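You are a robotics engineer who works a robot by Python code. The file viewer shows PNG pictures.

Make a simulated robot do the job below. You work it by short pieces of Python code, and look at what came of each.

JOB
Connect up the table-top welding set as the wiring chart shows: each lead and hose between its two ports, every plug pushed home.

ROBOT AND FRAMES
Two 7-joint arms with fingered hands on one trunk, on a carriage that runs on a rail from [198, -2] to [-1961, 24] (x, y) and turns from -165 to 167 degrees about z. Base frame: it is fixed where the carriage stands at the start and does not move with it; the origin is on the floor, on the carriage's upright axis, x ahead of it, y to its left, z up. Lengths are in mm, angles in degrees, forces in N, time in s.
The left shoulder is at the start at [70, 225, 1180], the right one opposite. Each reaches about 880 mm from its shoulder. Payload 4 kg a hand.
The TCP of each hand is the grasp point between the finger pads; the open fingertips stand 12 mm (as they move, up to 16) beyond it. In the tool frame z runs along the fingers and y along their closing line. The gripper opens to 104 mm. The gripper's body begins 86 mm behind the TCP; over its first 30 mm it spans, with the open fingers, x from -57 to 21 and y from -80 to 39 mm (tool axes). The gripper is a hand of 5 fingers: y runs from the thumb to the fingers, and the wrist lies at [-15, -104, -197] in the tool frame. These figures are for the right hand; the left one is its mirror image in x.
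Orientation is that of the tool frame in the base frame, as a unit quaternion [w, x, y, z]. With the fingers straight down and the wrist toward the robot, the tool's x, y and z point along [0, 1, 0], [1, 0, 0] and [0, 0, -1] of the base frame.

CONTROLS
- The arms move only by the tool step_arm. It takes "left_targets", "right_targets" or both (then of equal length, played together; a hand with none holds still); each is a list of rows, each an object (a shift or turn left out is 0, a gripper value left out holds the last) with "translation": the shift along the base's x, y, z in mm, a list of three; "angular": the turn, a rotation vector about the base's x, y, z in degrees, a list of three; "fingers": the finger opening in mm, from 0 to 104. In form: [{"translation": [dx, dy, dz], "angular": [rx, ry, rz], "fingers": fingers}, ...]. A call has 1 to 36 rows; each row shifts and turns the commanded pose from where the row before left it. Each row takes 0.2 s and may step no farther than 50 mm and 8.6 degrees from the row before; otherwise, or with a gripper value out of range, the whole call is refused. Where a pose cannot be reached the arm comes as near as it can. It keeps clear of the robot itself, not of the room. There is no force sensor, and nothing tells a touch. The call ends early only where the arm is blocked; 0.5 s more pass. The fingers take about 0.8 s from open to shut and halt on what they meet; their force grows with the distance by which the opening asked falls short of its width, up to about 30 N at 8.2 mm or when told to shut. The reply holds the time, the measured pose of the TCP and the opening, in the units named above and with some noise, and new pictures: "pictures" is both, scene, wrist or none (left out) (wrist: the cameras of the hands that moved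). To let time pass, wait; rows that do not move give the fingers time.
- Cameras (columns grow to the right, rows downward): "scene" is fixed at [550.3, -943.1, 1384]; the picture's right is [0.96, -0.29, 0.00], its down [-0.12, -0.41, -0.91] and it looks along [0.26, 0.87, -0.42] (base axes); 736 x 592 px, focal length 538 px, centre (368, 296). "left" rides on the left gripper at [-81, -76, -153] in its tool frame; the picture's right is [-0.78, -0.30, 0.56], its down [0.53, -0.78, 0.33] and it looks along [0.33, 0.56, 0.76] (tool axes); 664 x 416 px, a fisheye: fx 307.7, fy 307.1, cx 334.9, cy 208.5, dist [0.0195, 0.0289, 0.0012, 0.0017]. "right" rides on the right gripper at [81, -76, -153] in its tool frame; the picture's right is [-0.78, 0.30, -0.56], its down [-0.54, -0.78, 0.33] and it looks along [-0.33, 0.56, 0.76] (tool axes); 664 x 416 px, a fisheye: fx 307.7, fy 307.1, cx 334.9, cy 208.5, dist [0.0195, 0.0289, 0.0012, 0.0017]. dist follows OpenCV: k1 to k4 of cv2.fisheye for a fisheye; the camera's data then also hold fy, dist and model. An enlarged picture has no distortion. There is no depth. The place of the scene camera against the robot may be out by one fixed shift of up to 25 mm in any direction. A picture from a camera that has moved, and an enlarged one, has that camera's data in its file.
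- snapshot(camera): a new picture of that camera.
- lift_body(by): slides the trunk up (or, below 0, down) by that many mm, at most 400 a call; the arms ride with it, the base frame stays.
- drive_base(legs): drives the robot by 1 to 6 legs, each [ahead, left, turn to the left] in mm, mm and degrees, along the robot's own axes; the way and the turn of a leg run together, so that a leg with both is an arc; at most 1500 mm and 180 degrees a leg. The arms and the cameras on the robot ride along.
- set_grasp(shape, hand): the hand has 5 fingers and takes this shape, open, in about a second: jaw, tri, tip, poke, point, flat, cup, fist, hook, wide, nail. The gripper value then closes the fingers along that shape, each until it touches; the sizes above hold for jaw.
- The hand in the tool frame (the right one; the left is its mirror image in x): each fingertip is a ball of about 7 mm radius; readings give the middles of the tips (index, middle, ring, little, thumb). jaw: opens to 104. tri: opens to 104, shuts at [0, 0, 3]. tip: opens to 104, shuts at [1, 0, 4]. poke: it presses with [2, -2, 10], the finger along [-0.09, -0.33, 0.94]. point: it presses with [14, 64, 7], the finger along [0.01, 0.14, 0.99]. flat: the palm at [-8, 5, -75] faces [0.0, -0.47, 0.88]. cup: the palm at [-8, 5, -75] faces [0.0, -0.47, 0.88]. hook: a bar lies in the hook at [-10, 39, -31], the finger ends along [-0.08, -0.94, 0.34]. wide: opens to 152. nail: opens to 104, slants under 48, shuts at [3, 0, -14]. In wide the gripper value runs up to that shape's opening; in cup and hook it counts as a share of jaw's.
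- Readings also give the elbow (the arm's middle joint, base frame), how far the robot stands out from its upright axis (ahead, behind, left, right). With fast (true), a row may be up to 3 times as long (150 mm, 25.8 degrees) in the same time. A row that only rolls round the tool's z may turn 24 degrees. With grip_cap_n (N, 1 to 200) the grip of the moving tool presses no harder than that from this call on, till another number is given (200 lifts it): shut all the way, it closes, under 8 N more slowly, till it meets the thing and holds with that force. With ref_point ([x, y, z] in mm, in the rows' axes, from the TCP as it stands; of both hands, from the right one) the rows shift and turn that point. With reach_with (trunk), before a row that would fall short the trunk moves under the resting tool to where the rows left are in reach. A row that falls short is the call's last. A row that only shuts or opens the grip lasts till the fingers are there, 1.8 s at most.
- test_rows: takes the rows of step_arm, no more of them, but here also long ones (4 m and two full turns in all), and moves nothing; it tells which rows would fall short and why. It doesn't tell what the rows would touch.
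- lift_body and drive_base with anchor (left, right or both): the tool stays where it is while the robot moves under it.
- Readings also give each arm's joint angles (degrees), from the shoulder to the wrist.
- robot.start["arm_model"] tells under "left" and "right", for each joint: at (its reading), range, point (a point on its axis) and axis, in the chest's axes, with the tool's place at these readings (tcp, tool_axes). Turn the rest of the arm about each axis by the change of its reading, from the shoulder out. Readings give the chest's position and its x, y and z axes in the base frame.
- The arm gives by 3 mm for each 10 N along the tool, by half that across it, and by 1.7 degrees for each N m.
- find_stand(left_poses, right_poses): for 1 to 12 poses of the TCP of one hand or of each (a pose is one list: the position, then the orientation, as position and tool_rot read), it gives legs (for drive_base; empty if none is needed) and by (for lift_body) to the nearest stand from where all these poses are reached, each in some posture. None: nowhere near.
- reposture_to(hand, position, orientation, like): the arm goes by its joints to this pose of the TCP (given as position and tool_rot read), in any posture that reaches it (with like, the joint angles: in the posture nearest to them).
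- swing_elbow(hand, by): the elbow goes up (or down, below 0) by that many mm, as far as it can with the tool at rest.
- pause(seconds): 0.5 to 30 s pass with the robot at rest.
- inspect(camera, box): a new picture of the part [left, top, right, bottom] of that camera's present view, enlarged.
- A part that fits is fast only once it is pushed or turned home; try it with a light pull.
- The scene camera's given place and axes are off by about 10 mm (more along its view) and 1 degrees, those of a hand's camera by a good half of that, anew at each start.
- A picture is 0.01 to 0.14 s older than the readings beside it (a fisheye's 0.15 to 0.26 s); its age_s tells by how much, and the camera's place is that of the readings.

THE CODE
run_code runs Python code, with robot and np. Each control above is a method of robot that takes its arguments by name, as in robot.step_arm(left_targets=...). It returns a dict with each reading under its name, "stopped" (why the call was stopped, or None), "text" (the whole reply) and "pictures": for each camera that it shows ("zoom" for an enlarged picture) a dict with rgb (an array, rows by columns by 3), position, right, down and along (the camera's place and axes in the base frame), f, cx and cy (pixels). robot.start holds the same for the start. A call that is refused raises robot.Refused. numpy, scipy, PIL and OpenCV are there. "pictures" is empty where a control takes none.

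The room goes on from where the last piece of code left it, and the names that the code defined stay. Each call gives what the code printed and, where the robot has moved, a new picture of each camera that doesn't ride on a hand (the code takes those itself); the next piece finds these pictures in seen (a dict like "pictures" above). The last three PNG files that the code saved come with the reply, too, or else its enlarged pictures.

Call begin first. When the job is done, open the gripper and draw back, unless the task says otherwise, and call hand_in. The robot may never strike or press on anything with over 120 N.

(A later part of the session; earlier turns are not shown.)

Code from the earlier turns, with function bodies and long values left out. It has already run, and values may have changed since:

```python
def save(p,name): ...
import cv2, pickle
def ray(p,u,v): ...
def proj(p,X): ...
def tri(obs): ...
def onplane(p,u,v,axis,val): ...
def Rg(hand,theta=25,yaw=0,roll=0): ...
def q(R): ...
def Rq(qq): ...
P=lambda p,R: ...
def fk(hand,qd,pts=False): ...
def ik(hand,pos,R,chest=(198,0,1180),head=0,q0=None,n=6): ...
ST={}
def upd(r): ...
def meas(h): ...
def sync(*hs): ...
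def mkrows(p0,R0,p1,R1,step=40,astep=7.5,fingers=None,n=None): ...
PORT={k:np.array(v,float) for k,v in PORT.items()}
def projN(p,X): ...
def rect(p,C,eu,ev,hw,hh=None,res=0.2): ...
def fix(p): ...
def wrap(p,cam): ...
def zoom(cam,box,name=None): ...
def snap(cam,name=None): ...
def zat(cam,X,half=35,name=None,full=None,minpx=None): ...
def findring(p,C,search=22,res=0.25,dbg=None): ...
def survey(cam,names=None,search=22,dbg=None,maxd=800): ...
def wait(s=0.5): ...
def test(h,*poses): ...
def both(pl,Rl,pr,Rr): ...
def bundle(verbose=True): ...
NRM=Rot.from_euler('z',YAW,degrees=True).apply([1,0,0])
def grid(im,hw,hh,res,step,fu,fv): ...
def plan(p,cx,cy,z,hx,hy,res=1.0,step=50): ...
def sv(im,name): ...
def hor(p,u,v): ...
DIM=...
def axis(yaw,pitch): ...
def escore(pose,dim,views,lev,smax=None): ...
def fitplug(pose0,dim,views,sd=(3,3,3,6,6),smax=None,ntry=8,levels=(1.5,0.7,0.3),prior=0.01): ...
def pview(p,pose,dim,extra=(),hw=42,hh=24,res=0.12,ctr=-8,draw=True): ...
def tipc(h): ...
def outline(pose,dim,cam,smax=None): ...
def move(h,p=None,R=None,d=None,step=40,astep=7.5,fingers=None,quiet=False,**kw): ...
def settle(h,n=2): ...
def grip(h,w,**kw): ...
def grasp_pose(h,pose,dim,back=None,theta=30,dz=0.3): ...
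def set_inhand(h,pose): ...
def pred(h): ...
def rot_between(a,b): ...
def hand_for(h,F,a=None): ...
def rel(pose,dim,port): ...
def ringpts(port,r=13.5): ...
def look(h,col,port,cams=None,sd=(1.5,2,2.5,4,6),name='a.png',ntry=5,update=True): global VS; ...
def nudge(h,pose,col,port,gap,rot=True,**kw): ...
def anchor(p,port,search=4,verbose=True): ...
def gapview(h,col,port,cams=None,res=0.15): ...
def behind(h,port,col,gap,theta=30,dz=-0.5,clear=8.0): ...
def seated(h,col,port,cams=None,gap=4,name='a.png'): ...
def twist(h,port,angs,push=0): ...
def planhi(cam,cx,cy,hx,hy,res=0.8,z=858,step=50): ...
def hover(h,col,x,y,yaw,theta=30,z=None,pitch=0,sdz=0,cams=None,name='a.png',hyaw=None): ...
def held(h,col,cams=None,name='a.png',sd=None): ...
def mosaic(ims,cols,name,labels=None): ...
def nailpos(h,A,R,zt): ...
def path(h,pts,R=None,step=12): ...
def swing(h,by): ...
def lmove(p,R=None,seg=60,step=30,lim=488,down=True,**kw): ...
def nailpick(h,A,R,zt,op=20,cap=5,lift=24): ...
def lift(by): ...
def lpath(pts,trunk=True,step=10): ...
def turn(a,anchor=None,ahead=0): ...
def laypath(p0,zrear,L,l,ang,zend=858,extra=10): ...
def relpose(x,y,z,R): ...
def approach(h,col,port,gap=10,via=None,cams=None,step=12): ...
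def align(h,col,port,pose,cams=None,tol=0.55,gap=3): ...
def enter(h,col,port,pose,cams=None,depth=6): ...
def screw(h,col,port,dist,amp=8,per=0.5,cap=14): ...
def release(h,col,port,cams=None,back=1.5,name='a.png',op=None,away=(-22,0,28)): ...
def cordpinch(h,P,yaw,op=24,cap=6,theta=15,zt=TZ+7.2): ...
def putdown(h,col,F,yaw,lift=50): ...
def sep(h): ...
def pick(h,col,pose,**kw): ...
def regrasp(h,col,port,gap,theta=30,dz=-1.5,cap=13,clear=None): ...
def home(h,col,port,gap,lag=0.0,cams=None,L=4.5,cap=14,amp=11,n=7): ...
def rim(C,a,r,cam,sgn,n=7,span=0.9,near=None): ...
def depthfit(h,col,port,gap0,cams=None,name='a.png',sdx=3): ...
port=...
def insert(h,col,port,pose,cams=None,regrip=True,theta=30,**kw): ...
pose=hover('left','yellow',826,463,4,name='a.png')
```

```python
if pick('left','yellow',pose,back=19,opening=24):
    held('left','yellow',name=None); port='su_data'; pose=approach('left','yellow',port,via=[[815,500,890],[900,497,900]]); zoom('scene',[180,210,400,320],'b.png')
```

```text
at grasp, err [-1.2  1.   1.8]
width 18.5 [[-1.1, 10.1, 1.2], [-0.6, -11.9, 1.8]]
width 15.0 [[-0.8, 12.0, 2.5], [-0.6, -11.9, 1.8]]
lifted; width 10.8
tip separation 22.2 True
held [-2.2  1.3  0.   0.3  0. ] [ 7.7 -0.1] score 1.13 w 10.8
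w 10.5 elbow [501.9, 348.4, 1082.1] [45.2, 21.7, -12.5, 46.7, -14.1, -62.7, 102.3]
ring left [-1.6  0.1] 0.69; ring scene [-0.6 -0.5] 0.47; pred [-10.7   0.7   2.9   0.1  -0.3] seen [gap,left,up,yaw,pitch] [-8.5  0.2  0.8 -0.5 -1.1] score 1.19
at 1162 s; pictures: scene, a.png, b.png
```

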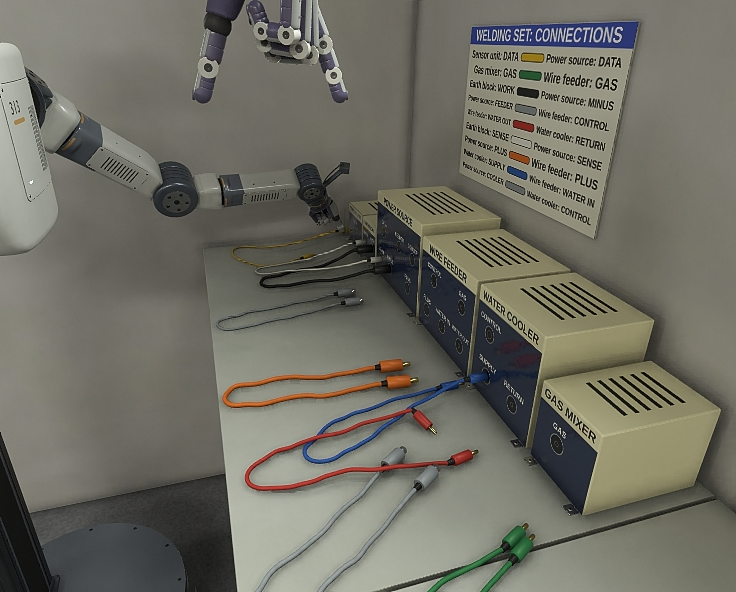

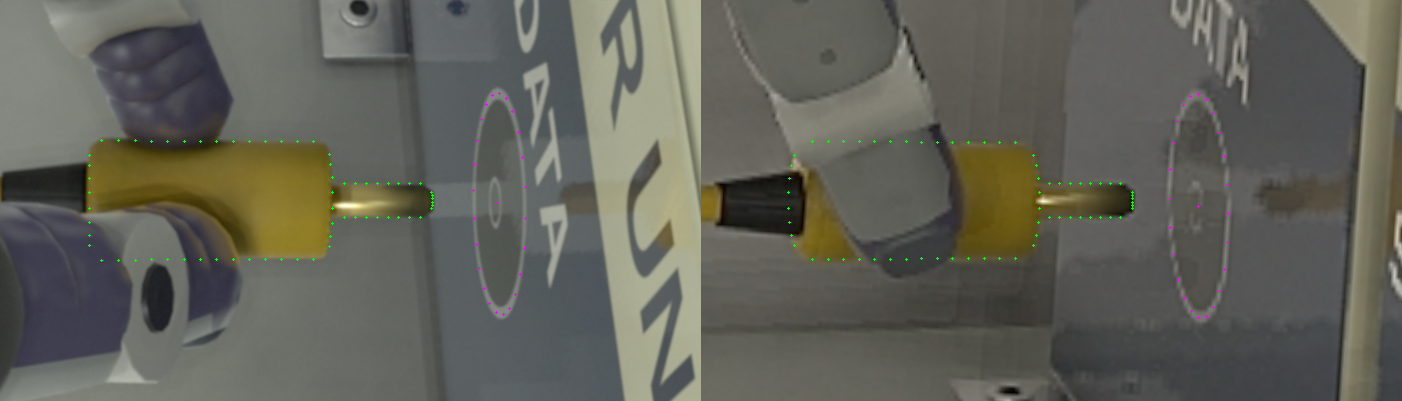

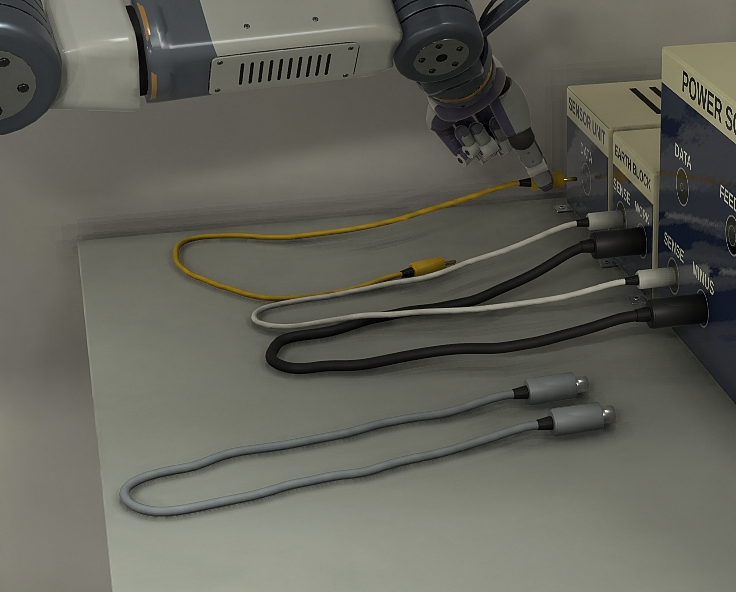

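```python
gap,lag=insert('left','yellow',port,pose)
```

```text
ring left [-0.5  1.7] 0.6; ring scene [-0.6 -0.5] 0.44; pred [-2.1 -0.6 -1.3 -0.4  0.1] seen [gap,left,up,yaw,pitch] [-2.   0.6  0.7  2.7  0.6] score 1.21
ring left [-1.6  1.8] 0.62; ring scene [-0.6 -0.5] 0.43; pred [-2.5 -0.1 -0.4  2.7  0.6] seen [gap,left,up,yaw,pitch] [-3.5 -0.5 -0.9  1.4  0.2] score 1.19
ring left [0. 2.] 0.62; ring scene [-0.6 -0.5] 0.44; pred [-4.6 -0.3  0.7  1.4  0.2] seen [gap,left,up,yaw,pitch] [-3.3  0.3  0.2  1.4  0.3] score 1.2
hand moved [ 8.   0.2 -0.2]
su_data gap 9.5 yaw -2.0 pitch 1.5 score 4.0
screw 5.300000000000001 hand moved [ 5.3 -0.8  3.4] w 6.8
su_data gap 4.7 yaw 2.0 pitch 4.0 score 2.4
lag 3.2 sep 13.2
width 24.7 [[0.3, 20.3, 4.5], [0.9, -20.8, 3.1]]
regrasp err [-1.2 -0.5  0.7]
width 7.8 [[-10.0, 7.6, 4.0], [-1.7, -13.0, 3.0]]
su_data gap 7.2 yaw 4.0 pitch 4.0 score 2.9
screw 8.646902302738527 hand moved [ 6.  -0.2  3.4] w 5.8
su_data gap 5.4 yaw 0.5 pitch 4.0 score 2.8
  lag 6.8 sep 21.0
screw 1.7999999999999998 hand moved [ 2.7 -0.3  1.9] w 5.5
ring weak left 0.12
su_data gap 2.7 yaw 1.5 pitch 2.5 score 2.9
  lag 5.9 sep 20.8
screw 0.253097697261472 hand moved [ 2.9  0.3 -0.9] w 8.0
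ring weak left 0.09
su_data gap 1.2 yaw 4.0 pitch 3.5 score 2.7
  lag 4.7 sep 20.2
screw 0.05 hand moved [ 1.5  0.4 -0.2] w 8.7
ring weak left 0.08
su_data gap 0.6 yaw 1.0 pitch 4.0 score 2.1
  lag 4.1 sep 19.4
screw 0.05 hand moved [0.3 0.3 1.7] w 6.1
ring weak left 0.08
su_data gap 1.4 yaw 3.0 pitch 3.5 score 2.5
  lag 5.0 sep 19.0
screw 0.05 hand moved [ 0.2  0.3 -0.2] w 7.0
ring weak left 0.13
su_data gap 1.6 yaw 1.0 pitch 4.0 score 2.4
  lag 5.2 sep 19.0
screw 0.05 hand moved [-0.7 -0.9  0.5] w 6.5
ring weak left 0.11
su_data gap 1.6 yaw 2.5 pitch 4.0 score 2.3
  lag 5.3 sep 19.6
at 1226 s; pictures: scene, a.png, b.png
```

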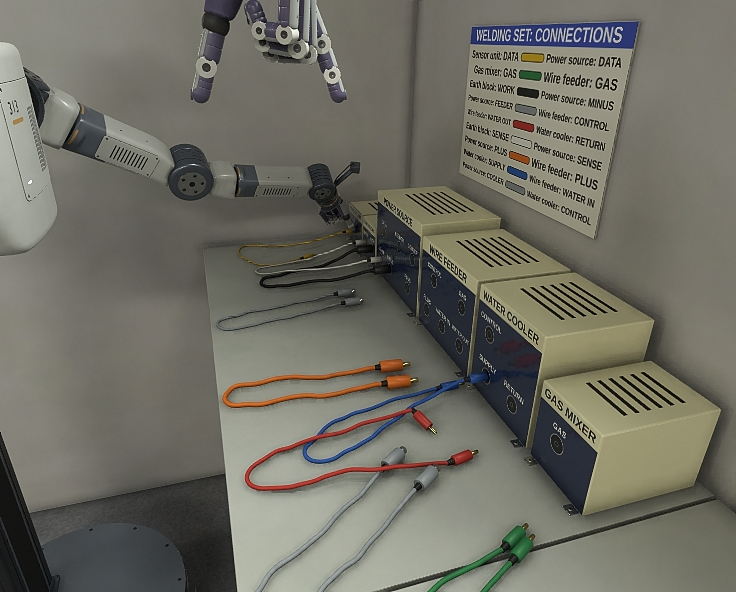

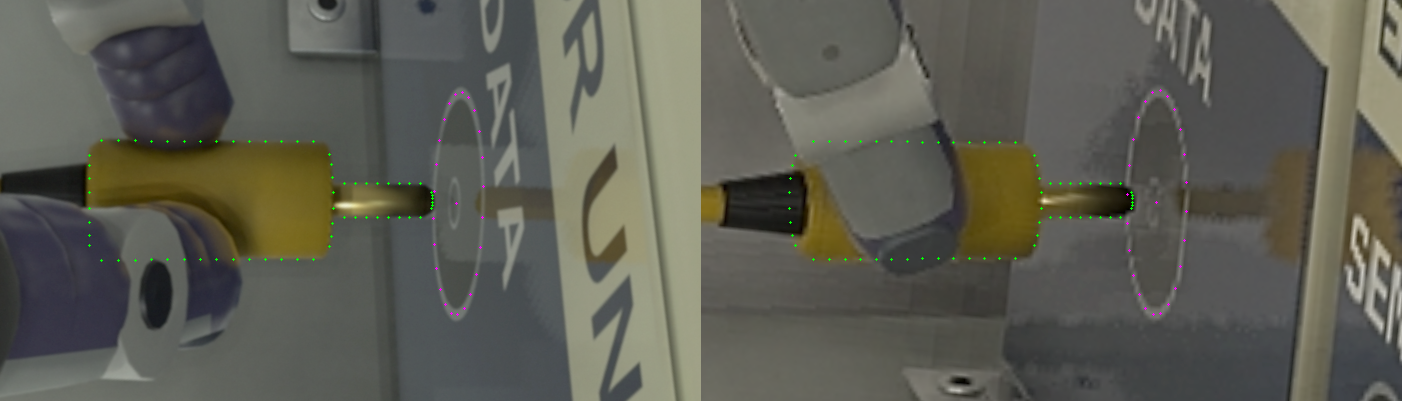

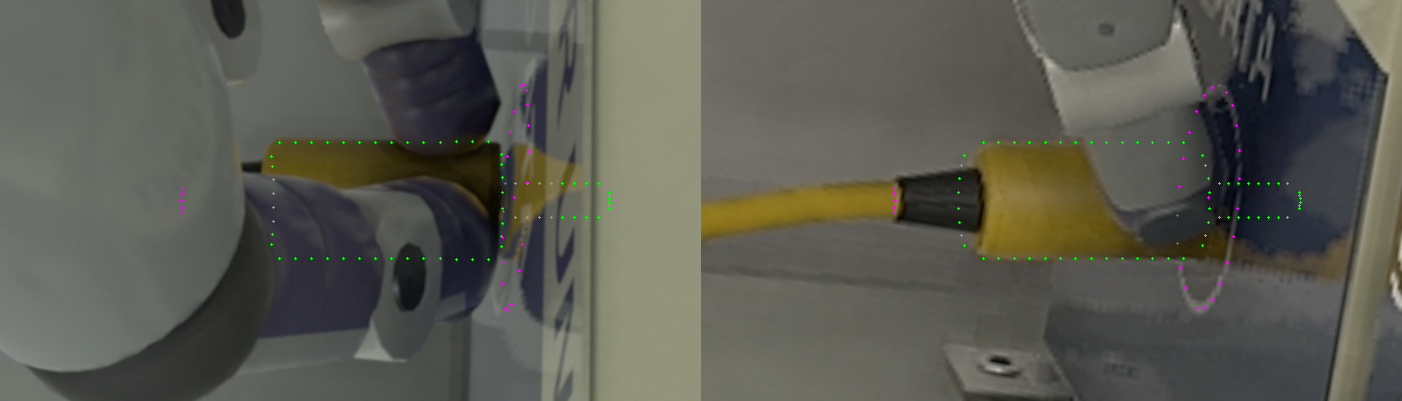

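```python
gap=release('left','yellow',port,name='b.png',back=1.0,away=(-35,0,26)); print(ST['left_fingertips'])
```

```text
width 31.3 [[-0.2, 21.4, 4.0], [0.3, -22.2, 2.6]]
su_data gap 0.5 yaw 0.5 pitch 2.0 score 5.1
[[-0.4, 20.8, 3.9], [9.8, -3.6, -47.7], [24.6, -6.9, -56.0], [35.6, -7.9, -61.5], [-0.1, -21.9, 3.6]]
at 1231 s; pictures: scene, b.png
```

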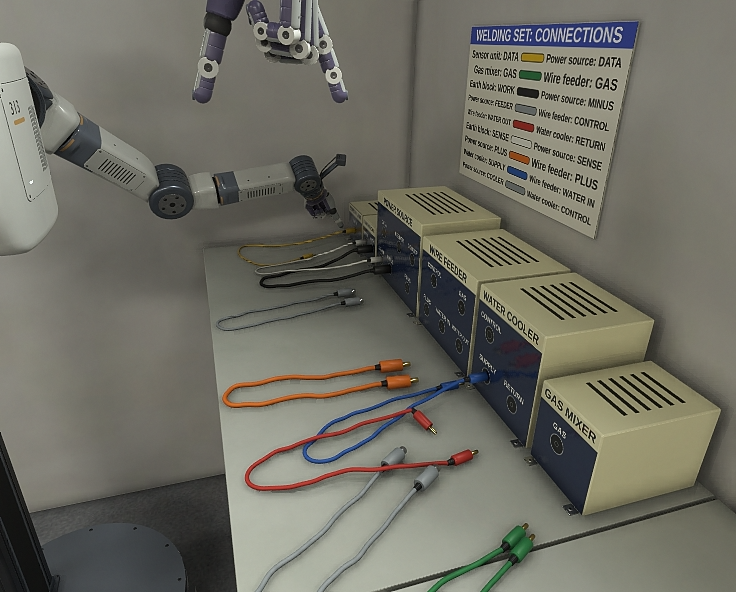

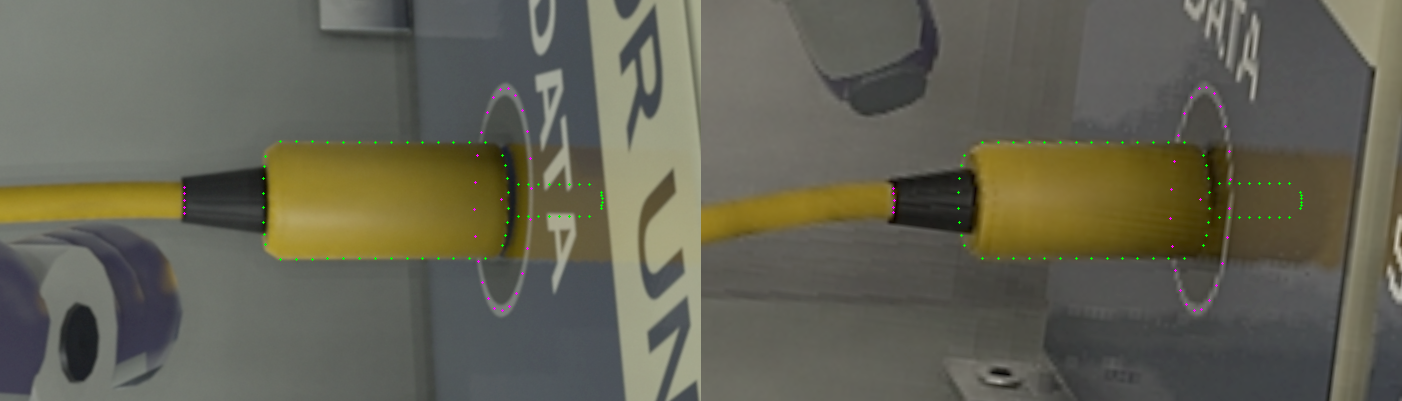

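```python
def topup(h,col,port,gap,cams=None,theta=30,d=5.0,away=(-35,0,26),dz=-1.8):
    dim=DIM[col]; pb,R=behind(h,port,col,gap,theta=theta,clear=-0.27*dim[1]); move(h,pb+[0,0,22],R,step=12,quiet=True)
    regrasp(h,col,port,gap,theta=theta,dz=dz); screw(h,col,port,d,per=d/16+1e-6,amp=11,cap=14)
    return release(h,col,port,cams,name='b.png',back=2,away=away)
topup('left','yellow',port,0.5)
move('left',[880,480,990]); lmove([790,440,990],Rg('left',20,-30)); wait(); sv(planhi('left',760,400,200,130,res=0.5,step=20),'a.png')
```

```text
width 23.2 [[-0.3, 19.3, 4.1], [0.2, -19.9, 3.5]]
regrasp err [-0.4 -0.1 -0.3]
width 9.4 [[-1.1, 9.4, 4.0], [-0.5, -13.2, 3.3]]
screw 5.0 hand moved [2.3 0.9 0.7] w 9.3
width 28.4 [[0.1, 21.4, 4.0], [0.1, -22.6, 2.9]]
su_data gap -0.0 yaw 0.5 pitch 0.0 score 4.3
left at [877.9 478.1 989.9] err [-2.1 -1.9 -0.1] [ 0.1 -0.   0. ] w 28.6  
left at [790.3 441.6 991.5] elbow [374.4, 435.3, 1047.7]
at 1256 s; pictures: scene, b.png, a.png
```

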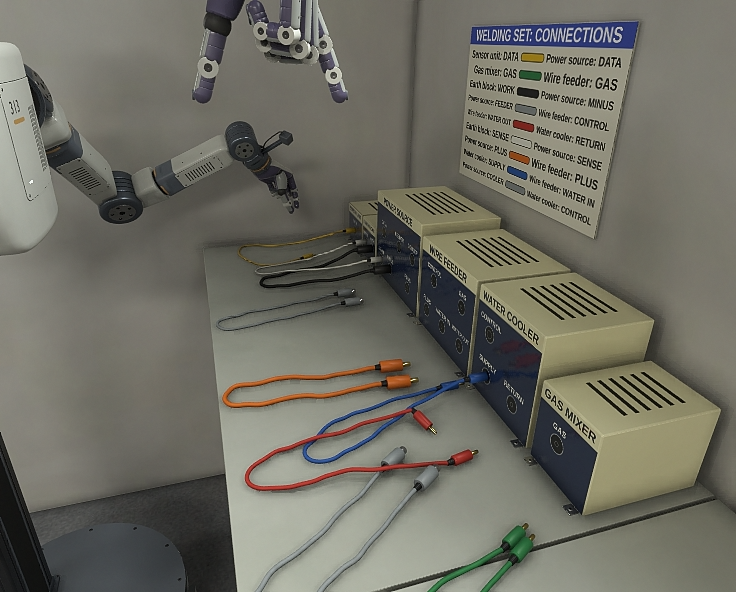

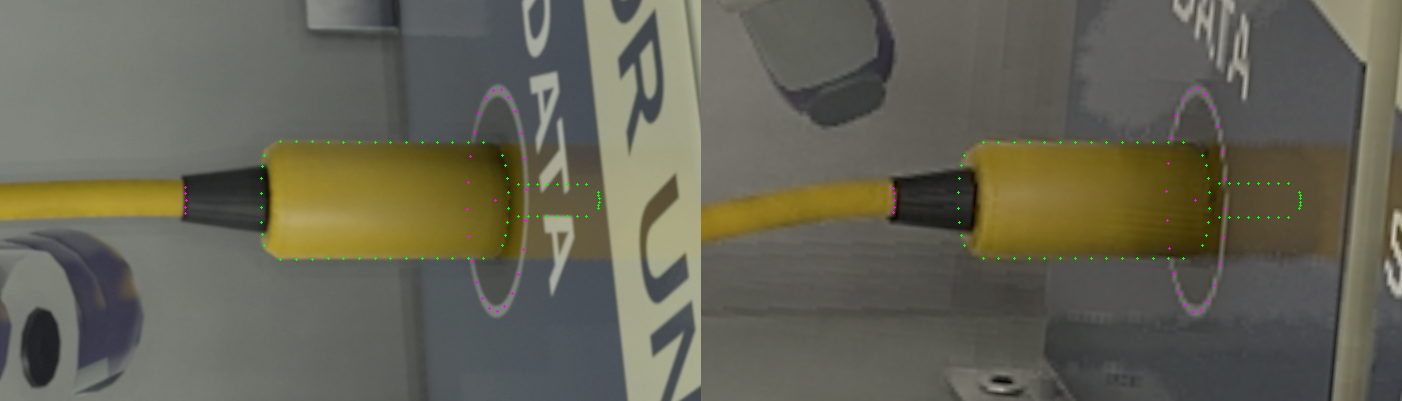

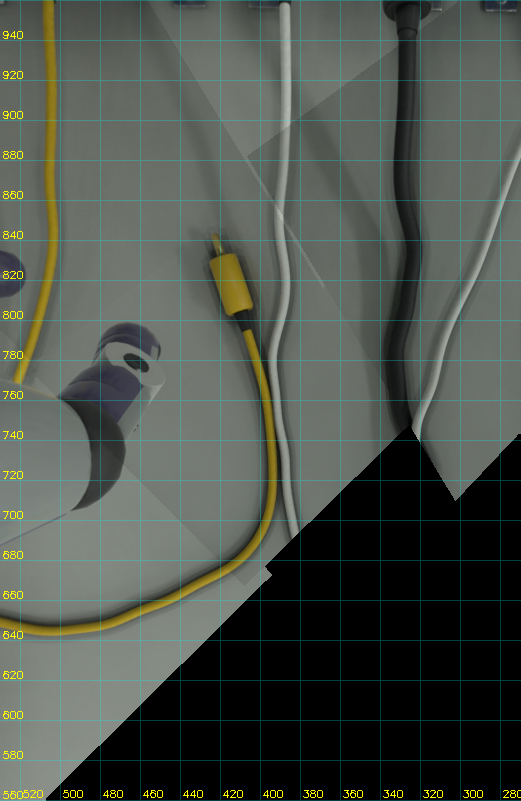

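```python
s=robot.snapshot(camera='scene')
from PIL import Image
Image.fromarray(s['pictures']['scene']['rgb']).resize((1472,1184),Image.LANCZOS).save('s.png')
print(s['text'][:1500])
```

```text
taken
at 1256 s; pictures: s.png
```

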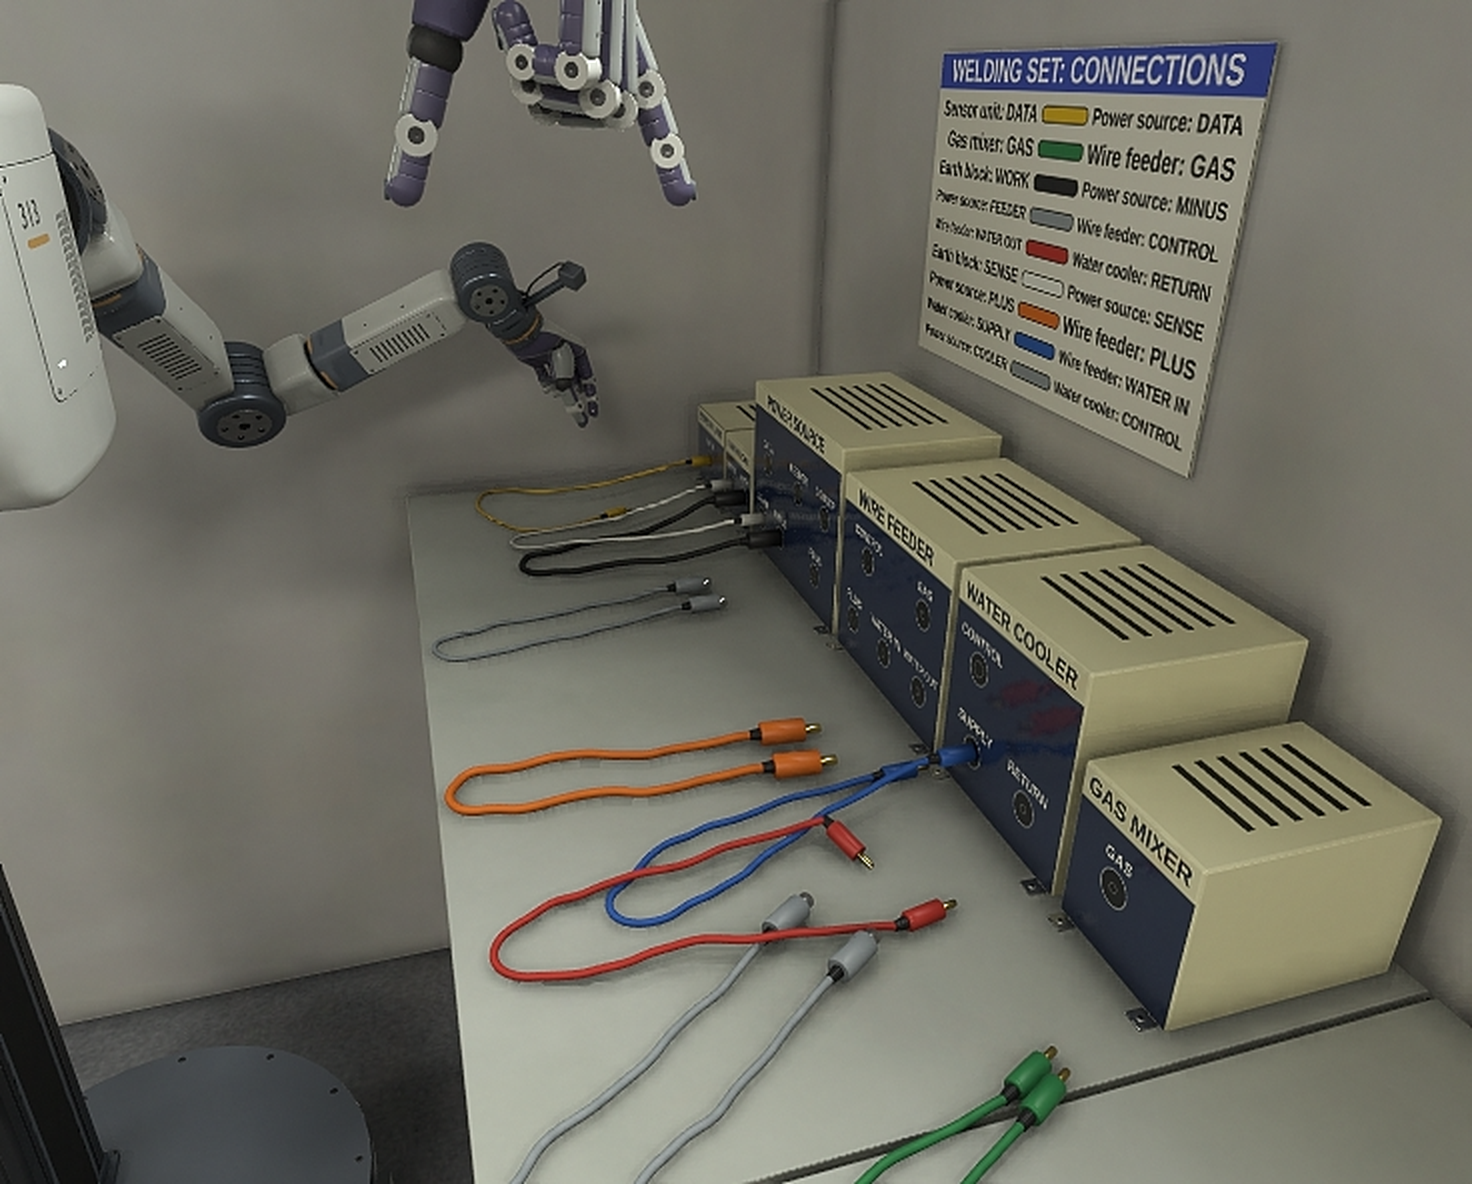

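```python
wait()
im=planhi('left',800,420,150,130,0.5,step=20); sv(im,'b.png')
pose=hover('left','yellow',832,419,14,theta=25)
print(ST['left_elbow'],ST['left_joint angles'])
```

```text
yellow [832.8 418.9 859.4  18.7   0. ] score 1.64
[415.4, 338.1, 1008.7] [24.9, 20.4, -12.0, 88.7, -19.4, -101.0, 111.8]
at 1259 s; pictures: scene, b.png, a.png
```

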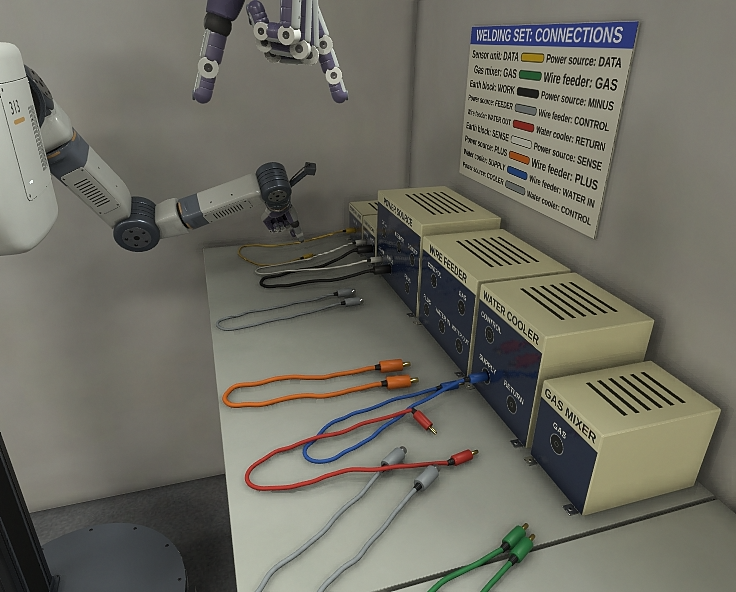

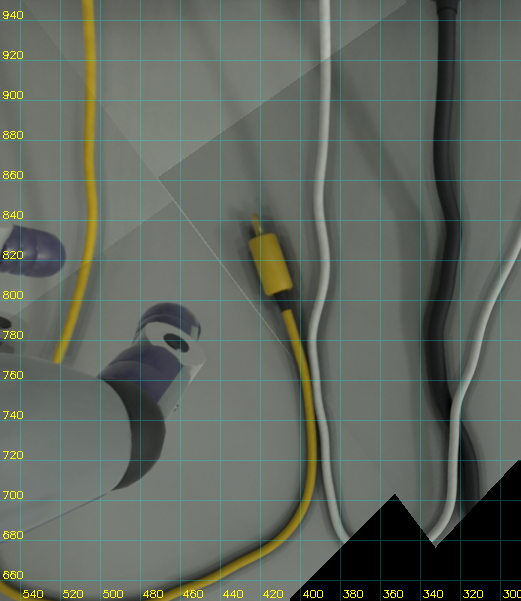

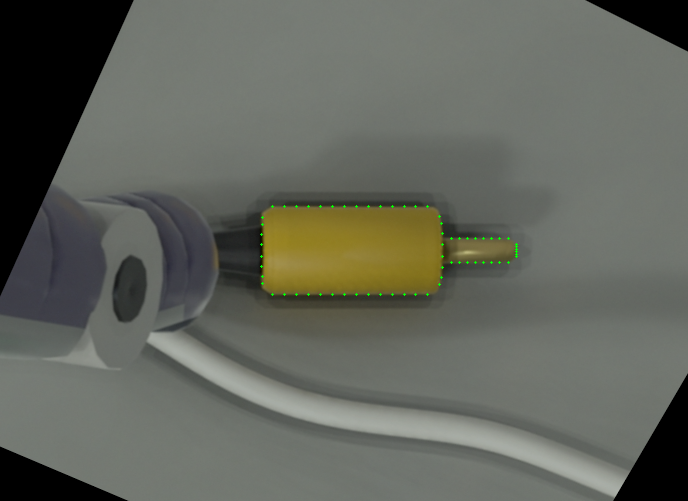

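```python
ok=pick('left','yellow',pose,back=19,opening=22,theta=25)
print(ok,ST['left_elbow'],ST['left_joint angles'])
if ok: held('left','yellow')
```

```text
at grasp, err [0.  0.9 0.2]
width 19.2 [[-0.8, 11.8, 1.7], [-0.9, -12.8, 1.7]]
width 15.6 [[-1.3, 11.3, 3.0], [-1.0, -11.3, 2.2]]
lifted; width 14.3
tip separation 22.3 True
True [436.7, 315.6, 1013.6] [28.8, 16.4, -12.3, 74.0, -23.1, -94.6, 118.4]
held [ 0.6 -1.6  0.  -1.4  0. ] [17.3 -0. ] score 1.09 w 14.3
at 1271 s; pictures: scene, a.png
```

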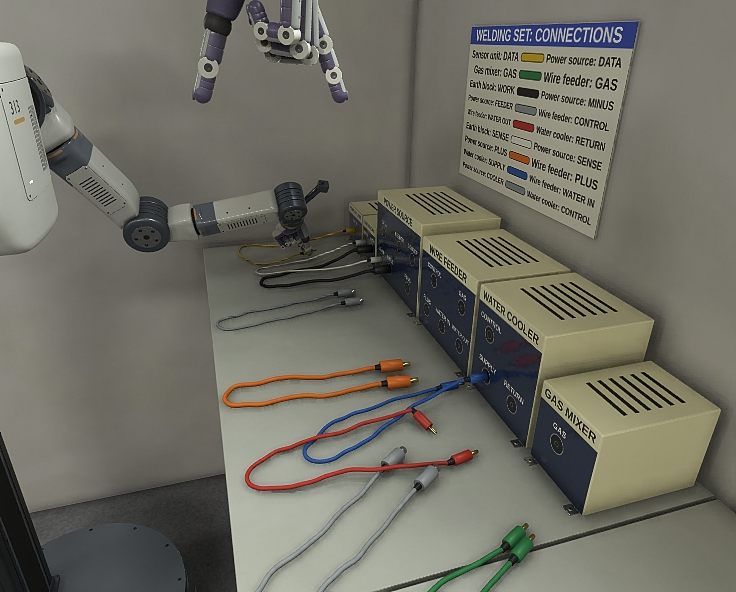

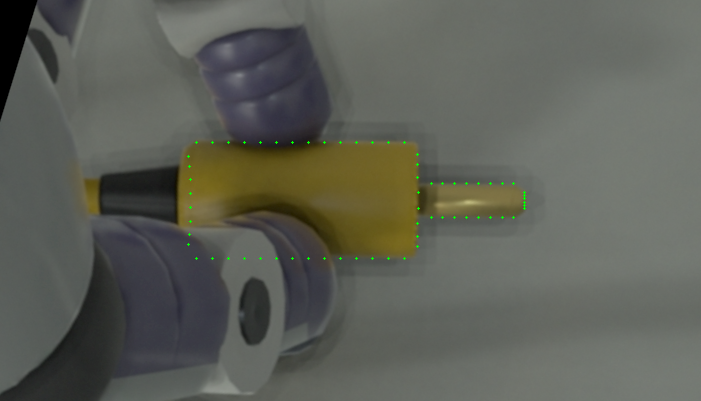

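```python
p,R=hand_for('left',PORT['ps_data']-NRM*(DIM['yellow'][3]+10)); print(p)
print(test('left',([815,410,940],R),([850,330,975],R),([880,p[1],p[2]],R),(p,R),(p+NRM*30,R)))
move('left',[815,410,930],R,step=10,astep=3); print(sep('left'))
move('left',[850,330,970],R,step=12); print(sep('left'))
wait(); zat('scene',[800,380,900],220,'b.png');
```

```text
[930.9 240.7 975.4]
every row is in reach
left at [815.4 409.2 931.5] err [ 0.4 -0.8  1.5] [ 0.2  0.1 -0.3] w 14.3  
22.3
left at [849.7 331.1 969.1] err [-0.3  1.1 -0.9] [ 0.  -0.1  0.3] w 14.2  
22.3
at 1275 s; pictures: scene, b.png
```

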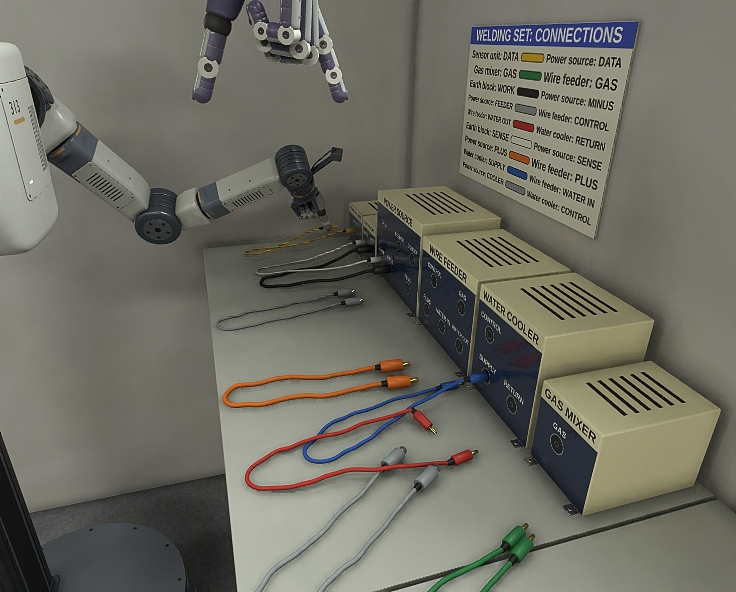

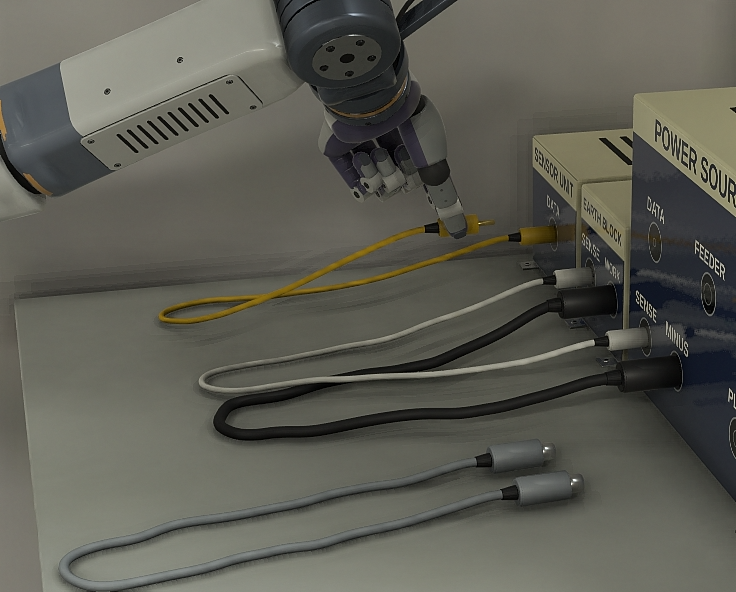

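```python
pose=approach('left','yellow','ps_data',via=[[880,270,975],[900,240.7,975.4]])
print(sep('left'))
```

```text
w 0.1 elbow [533.5, 230.0, 1086.3] [49.7, 2.3, -22.8, 58.4, -23.8, -94.0, 110.6]
ring left [1.  0.7] 0.41; ring scene [-0.5 -0.3] 0.73; pred [-11.5   0.1  -2.2   0.2   0. ] seen [gap,left,up,yaw,pitch] [-11.5  -2.5   2.3  -0.    2.8] score 0.51
10.5
at 1282 s; pictures: scene, a.png
```

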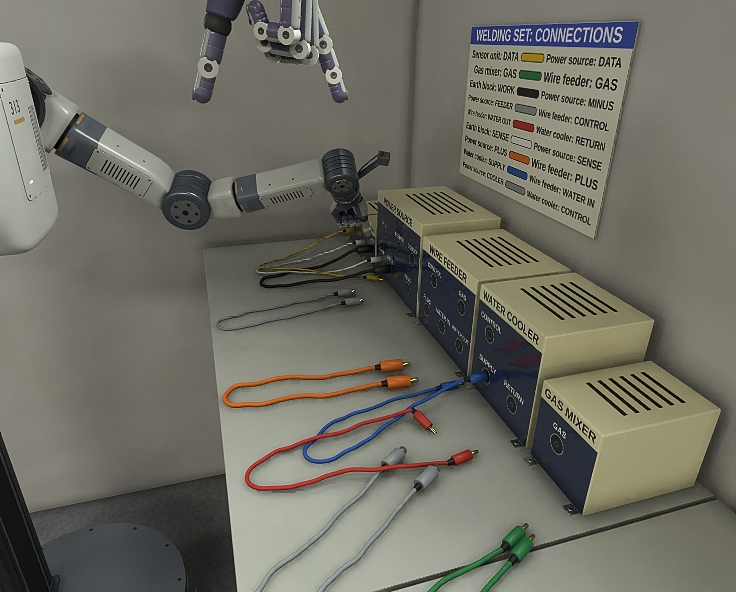

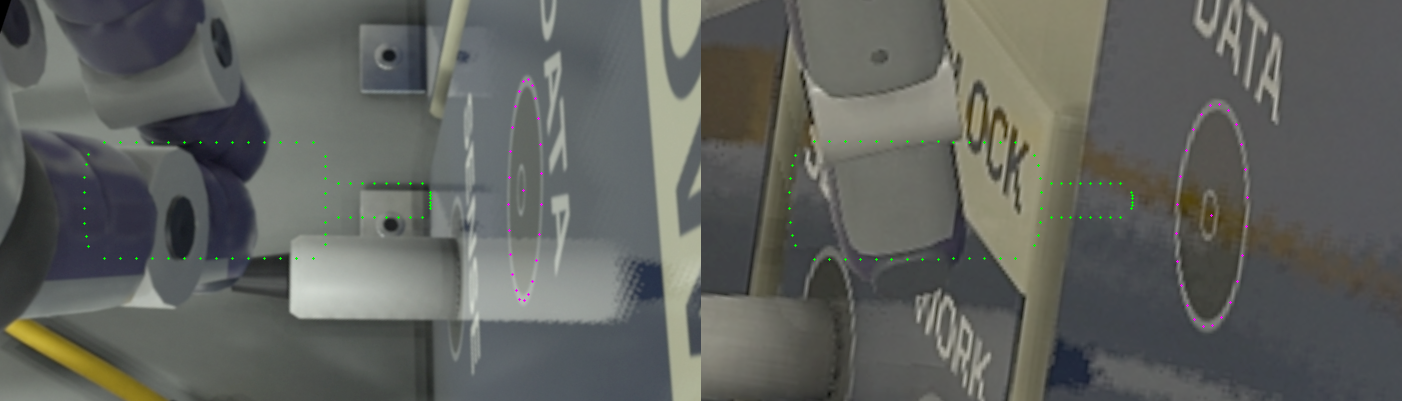

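```python
move('left',[840,250,1000],Rg('left',25,0),step=20,fingers=30); wait()
im=planhi('left',850,260,140,160,0.5,step=20); sv(im,'b.png')
zat('scene',[860,260,880],150,'a.png');
```

```text
left at [ 839.2  253.3 1001. ] err [-0.8  3.3  1. ] [ 0.5 -0.4 -0.2] w 30.3
at 1286 s; pictures: scene, b.png, a.png
```

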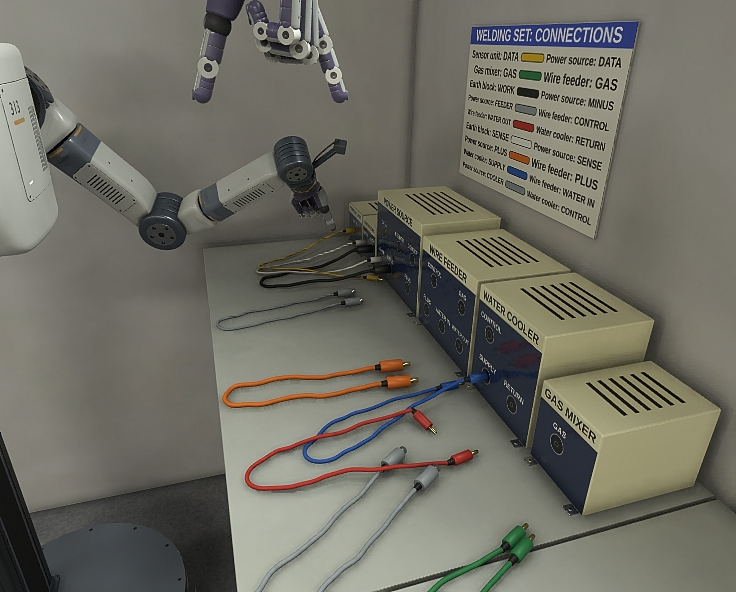

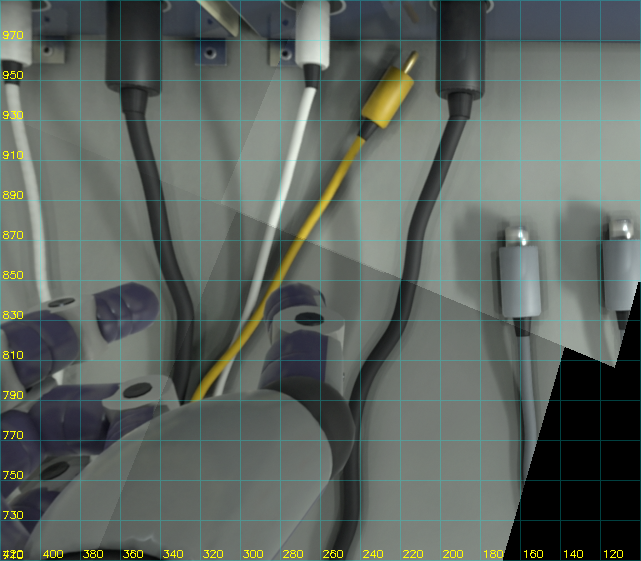

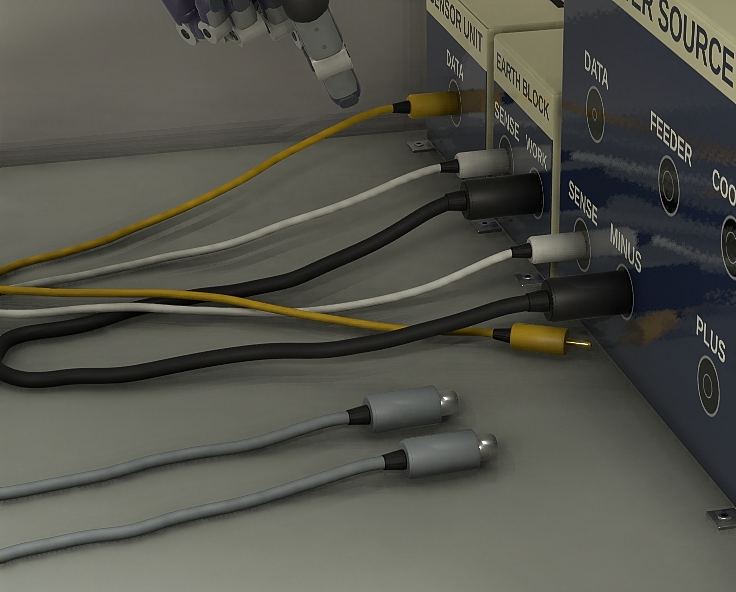

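```python
ims=[]
def hv(lbl):
    wait(); p,R=meas('right'); z=zat('scene',p+R.apply([0,0,-25]),55); im=z['rgb'].copy()
    for t in tipc('right'):
        u=projN(z,[t])[0]; cv2.circle(im,(int(u[0]),int(u[1])),4,(255,0,0),-1)
    cv2.putText(im,lbl,(10,30),0,1,(255,255,0),2); ims.append(im)
grip('right',14); hv('tip14')
grip('right',20); hv('tip20')
upd(robot.set_grasp(shape='nail',hand='right'))
grip('right',14); hv('nail14')
grip('right',6); hv('nail6')
mosaic(ims,2,'a.png')
```

```text
width 12.0 [[1.0, 13.8, 3.9], [-0.1, -15.5, 2.8]]
width 16.4 [[0.4, 15.6, 4.4], [-0.8, -19.0, 2.9]]
width 14.7 [[3.4, 14.2, -13.0], [2.6, -15.6, -14.9]]
width 6.9 [[3.9, 8.9, -13.8], [3.2, -10.3, -15.7]]
at 1296 s; pictures: scene, a.png
```

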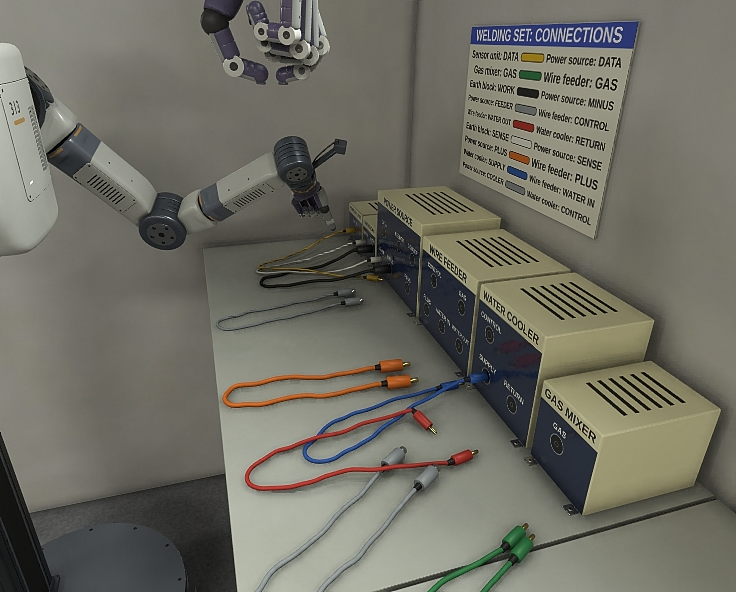

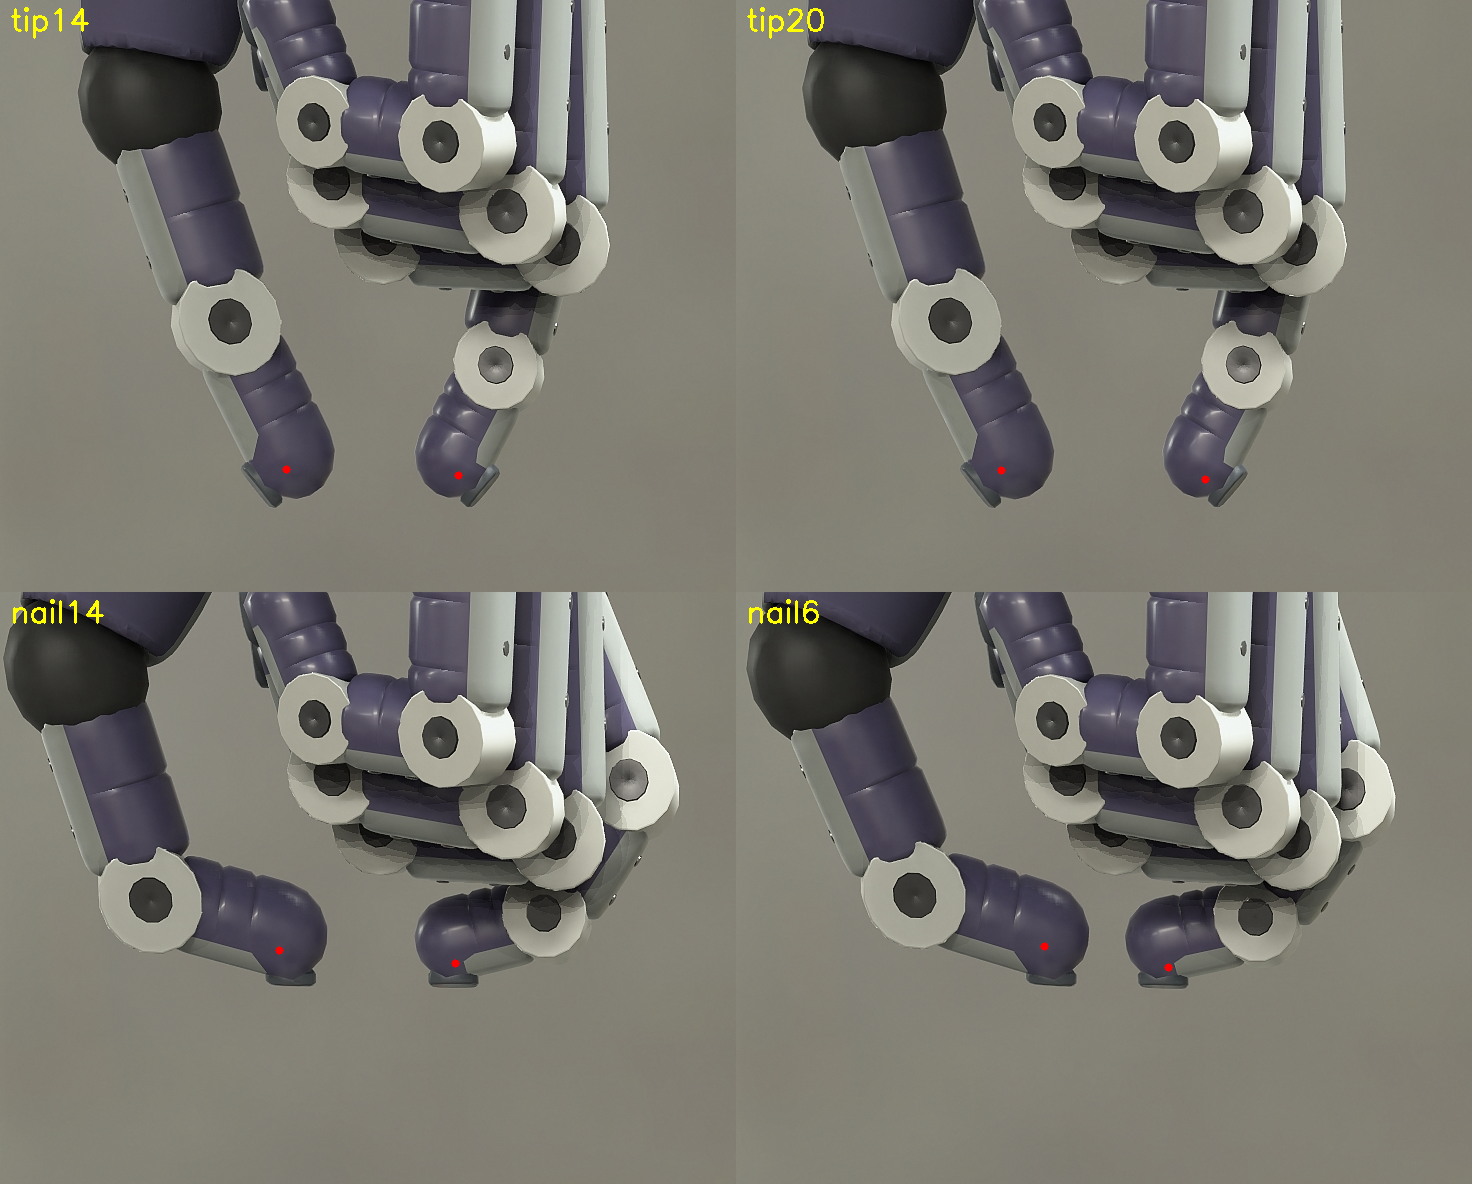

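```python
upd(robot.set_grasp(shape='tip',hand='right'))
move('left',[700,270,1030],Rg('left',20,0),step=25); wait()
im=planhi('left',800,320,180,190,0.5,step=20); sv(im,'b.png'); print(ST['left_elbow'],ST['left_joint angles'])
```

```text
left at [ 701.5  267.4 1030.8] err [ 1.5 -2.6  0.8] [-0.1 -0.1 -0. ] w 30.3  
[398.3, 183.5, 980.9] [20.2, -6.3, -6.8, 118.9, -48.6, -115.2, 73.7]
at 1301 s; pictures: scene, b.png
```

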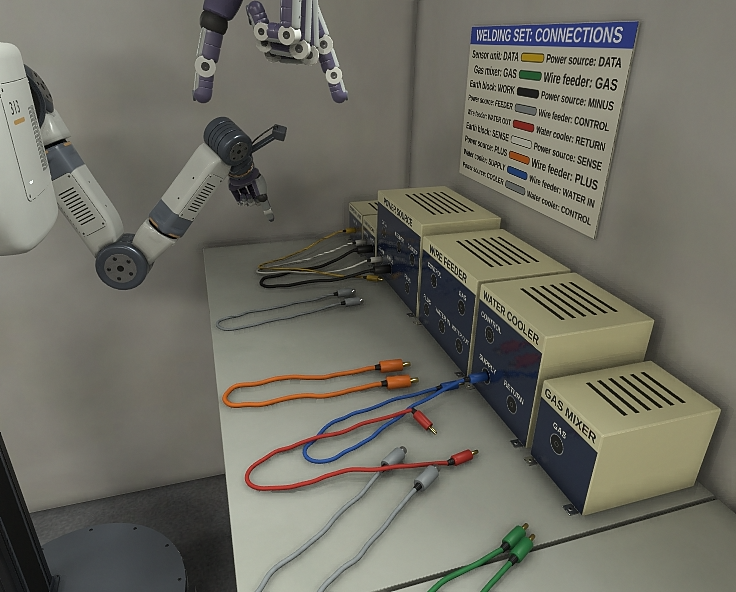

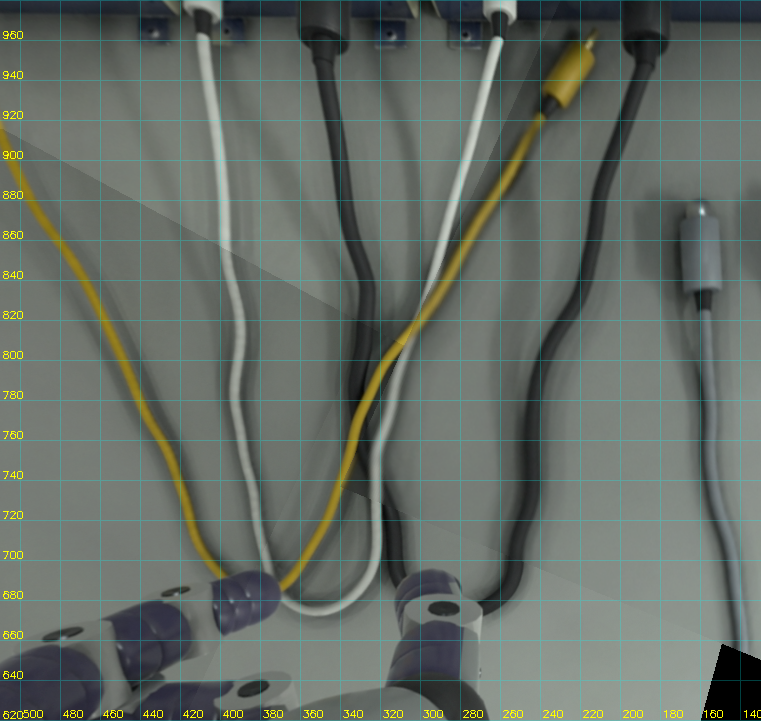

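```python
R=Rg('left',20,-28)
print(test('left',([850,260,980],R),([905,248,905],R),([905,248,857],R),([820,268,870],Rg('left',20,-12))))
move('left',[850,260,980],R,step=30,fingers=14)
move('left',[900,250,915],R,step=15); settle('left')
im=planhi('left',910,245,50,60,0.2,z=855,step=10); sv(im,'b.png'); print(ST['left_elbow'],ST['left_joint angles'])
```

```text
every row is in reach
left at [848.  256.5 981.4] err [-2.  -3.5  1.4] [0.2 0.3 0. ] w 14.2  
left at [900.2 251.4 913.9] err [ 0.2  1.4 -1.1] [0.1 0.1 0.1] w 14.2  
[478.2, 281.7, 1030.9] [36.6, 11.5, -21.5, 73.4, -11.1, -79.7, 84.8]
at 1309 s; pictures: scene, b.png
```

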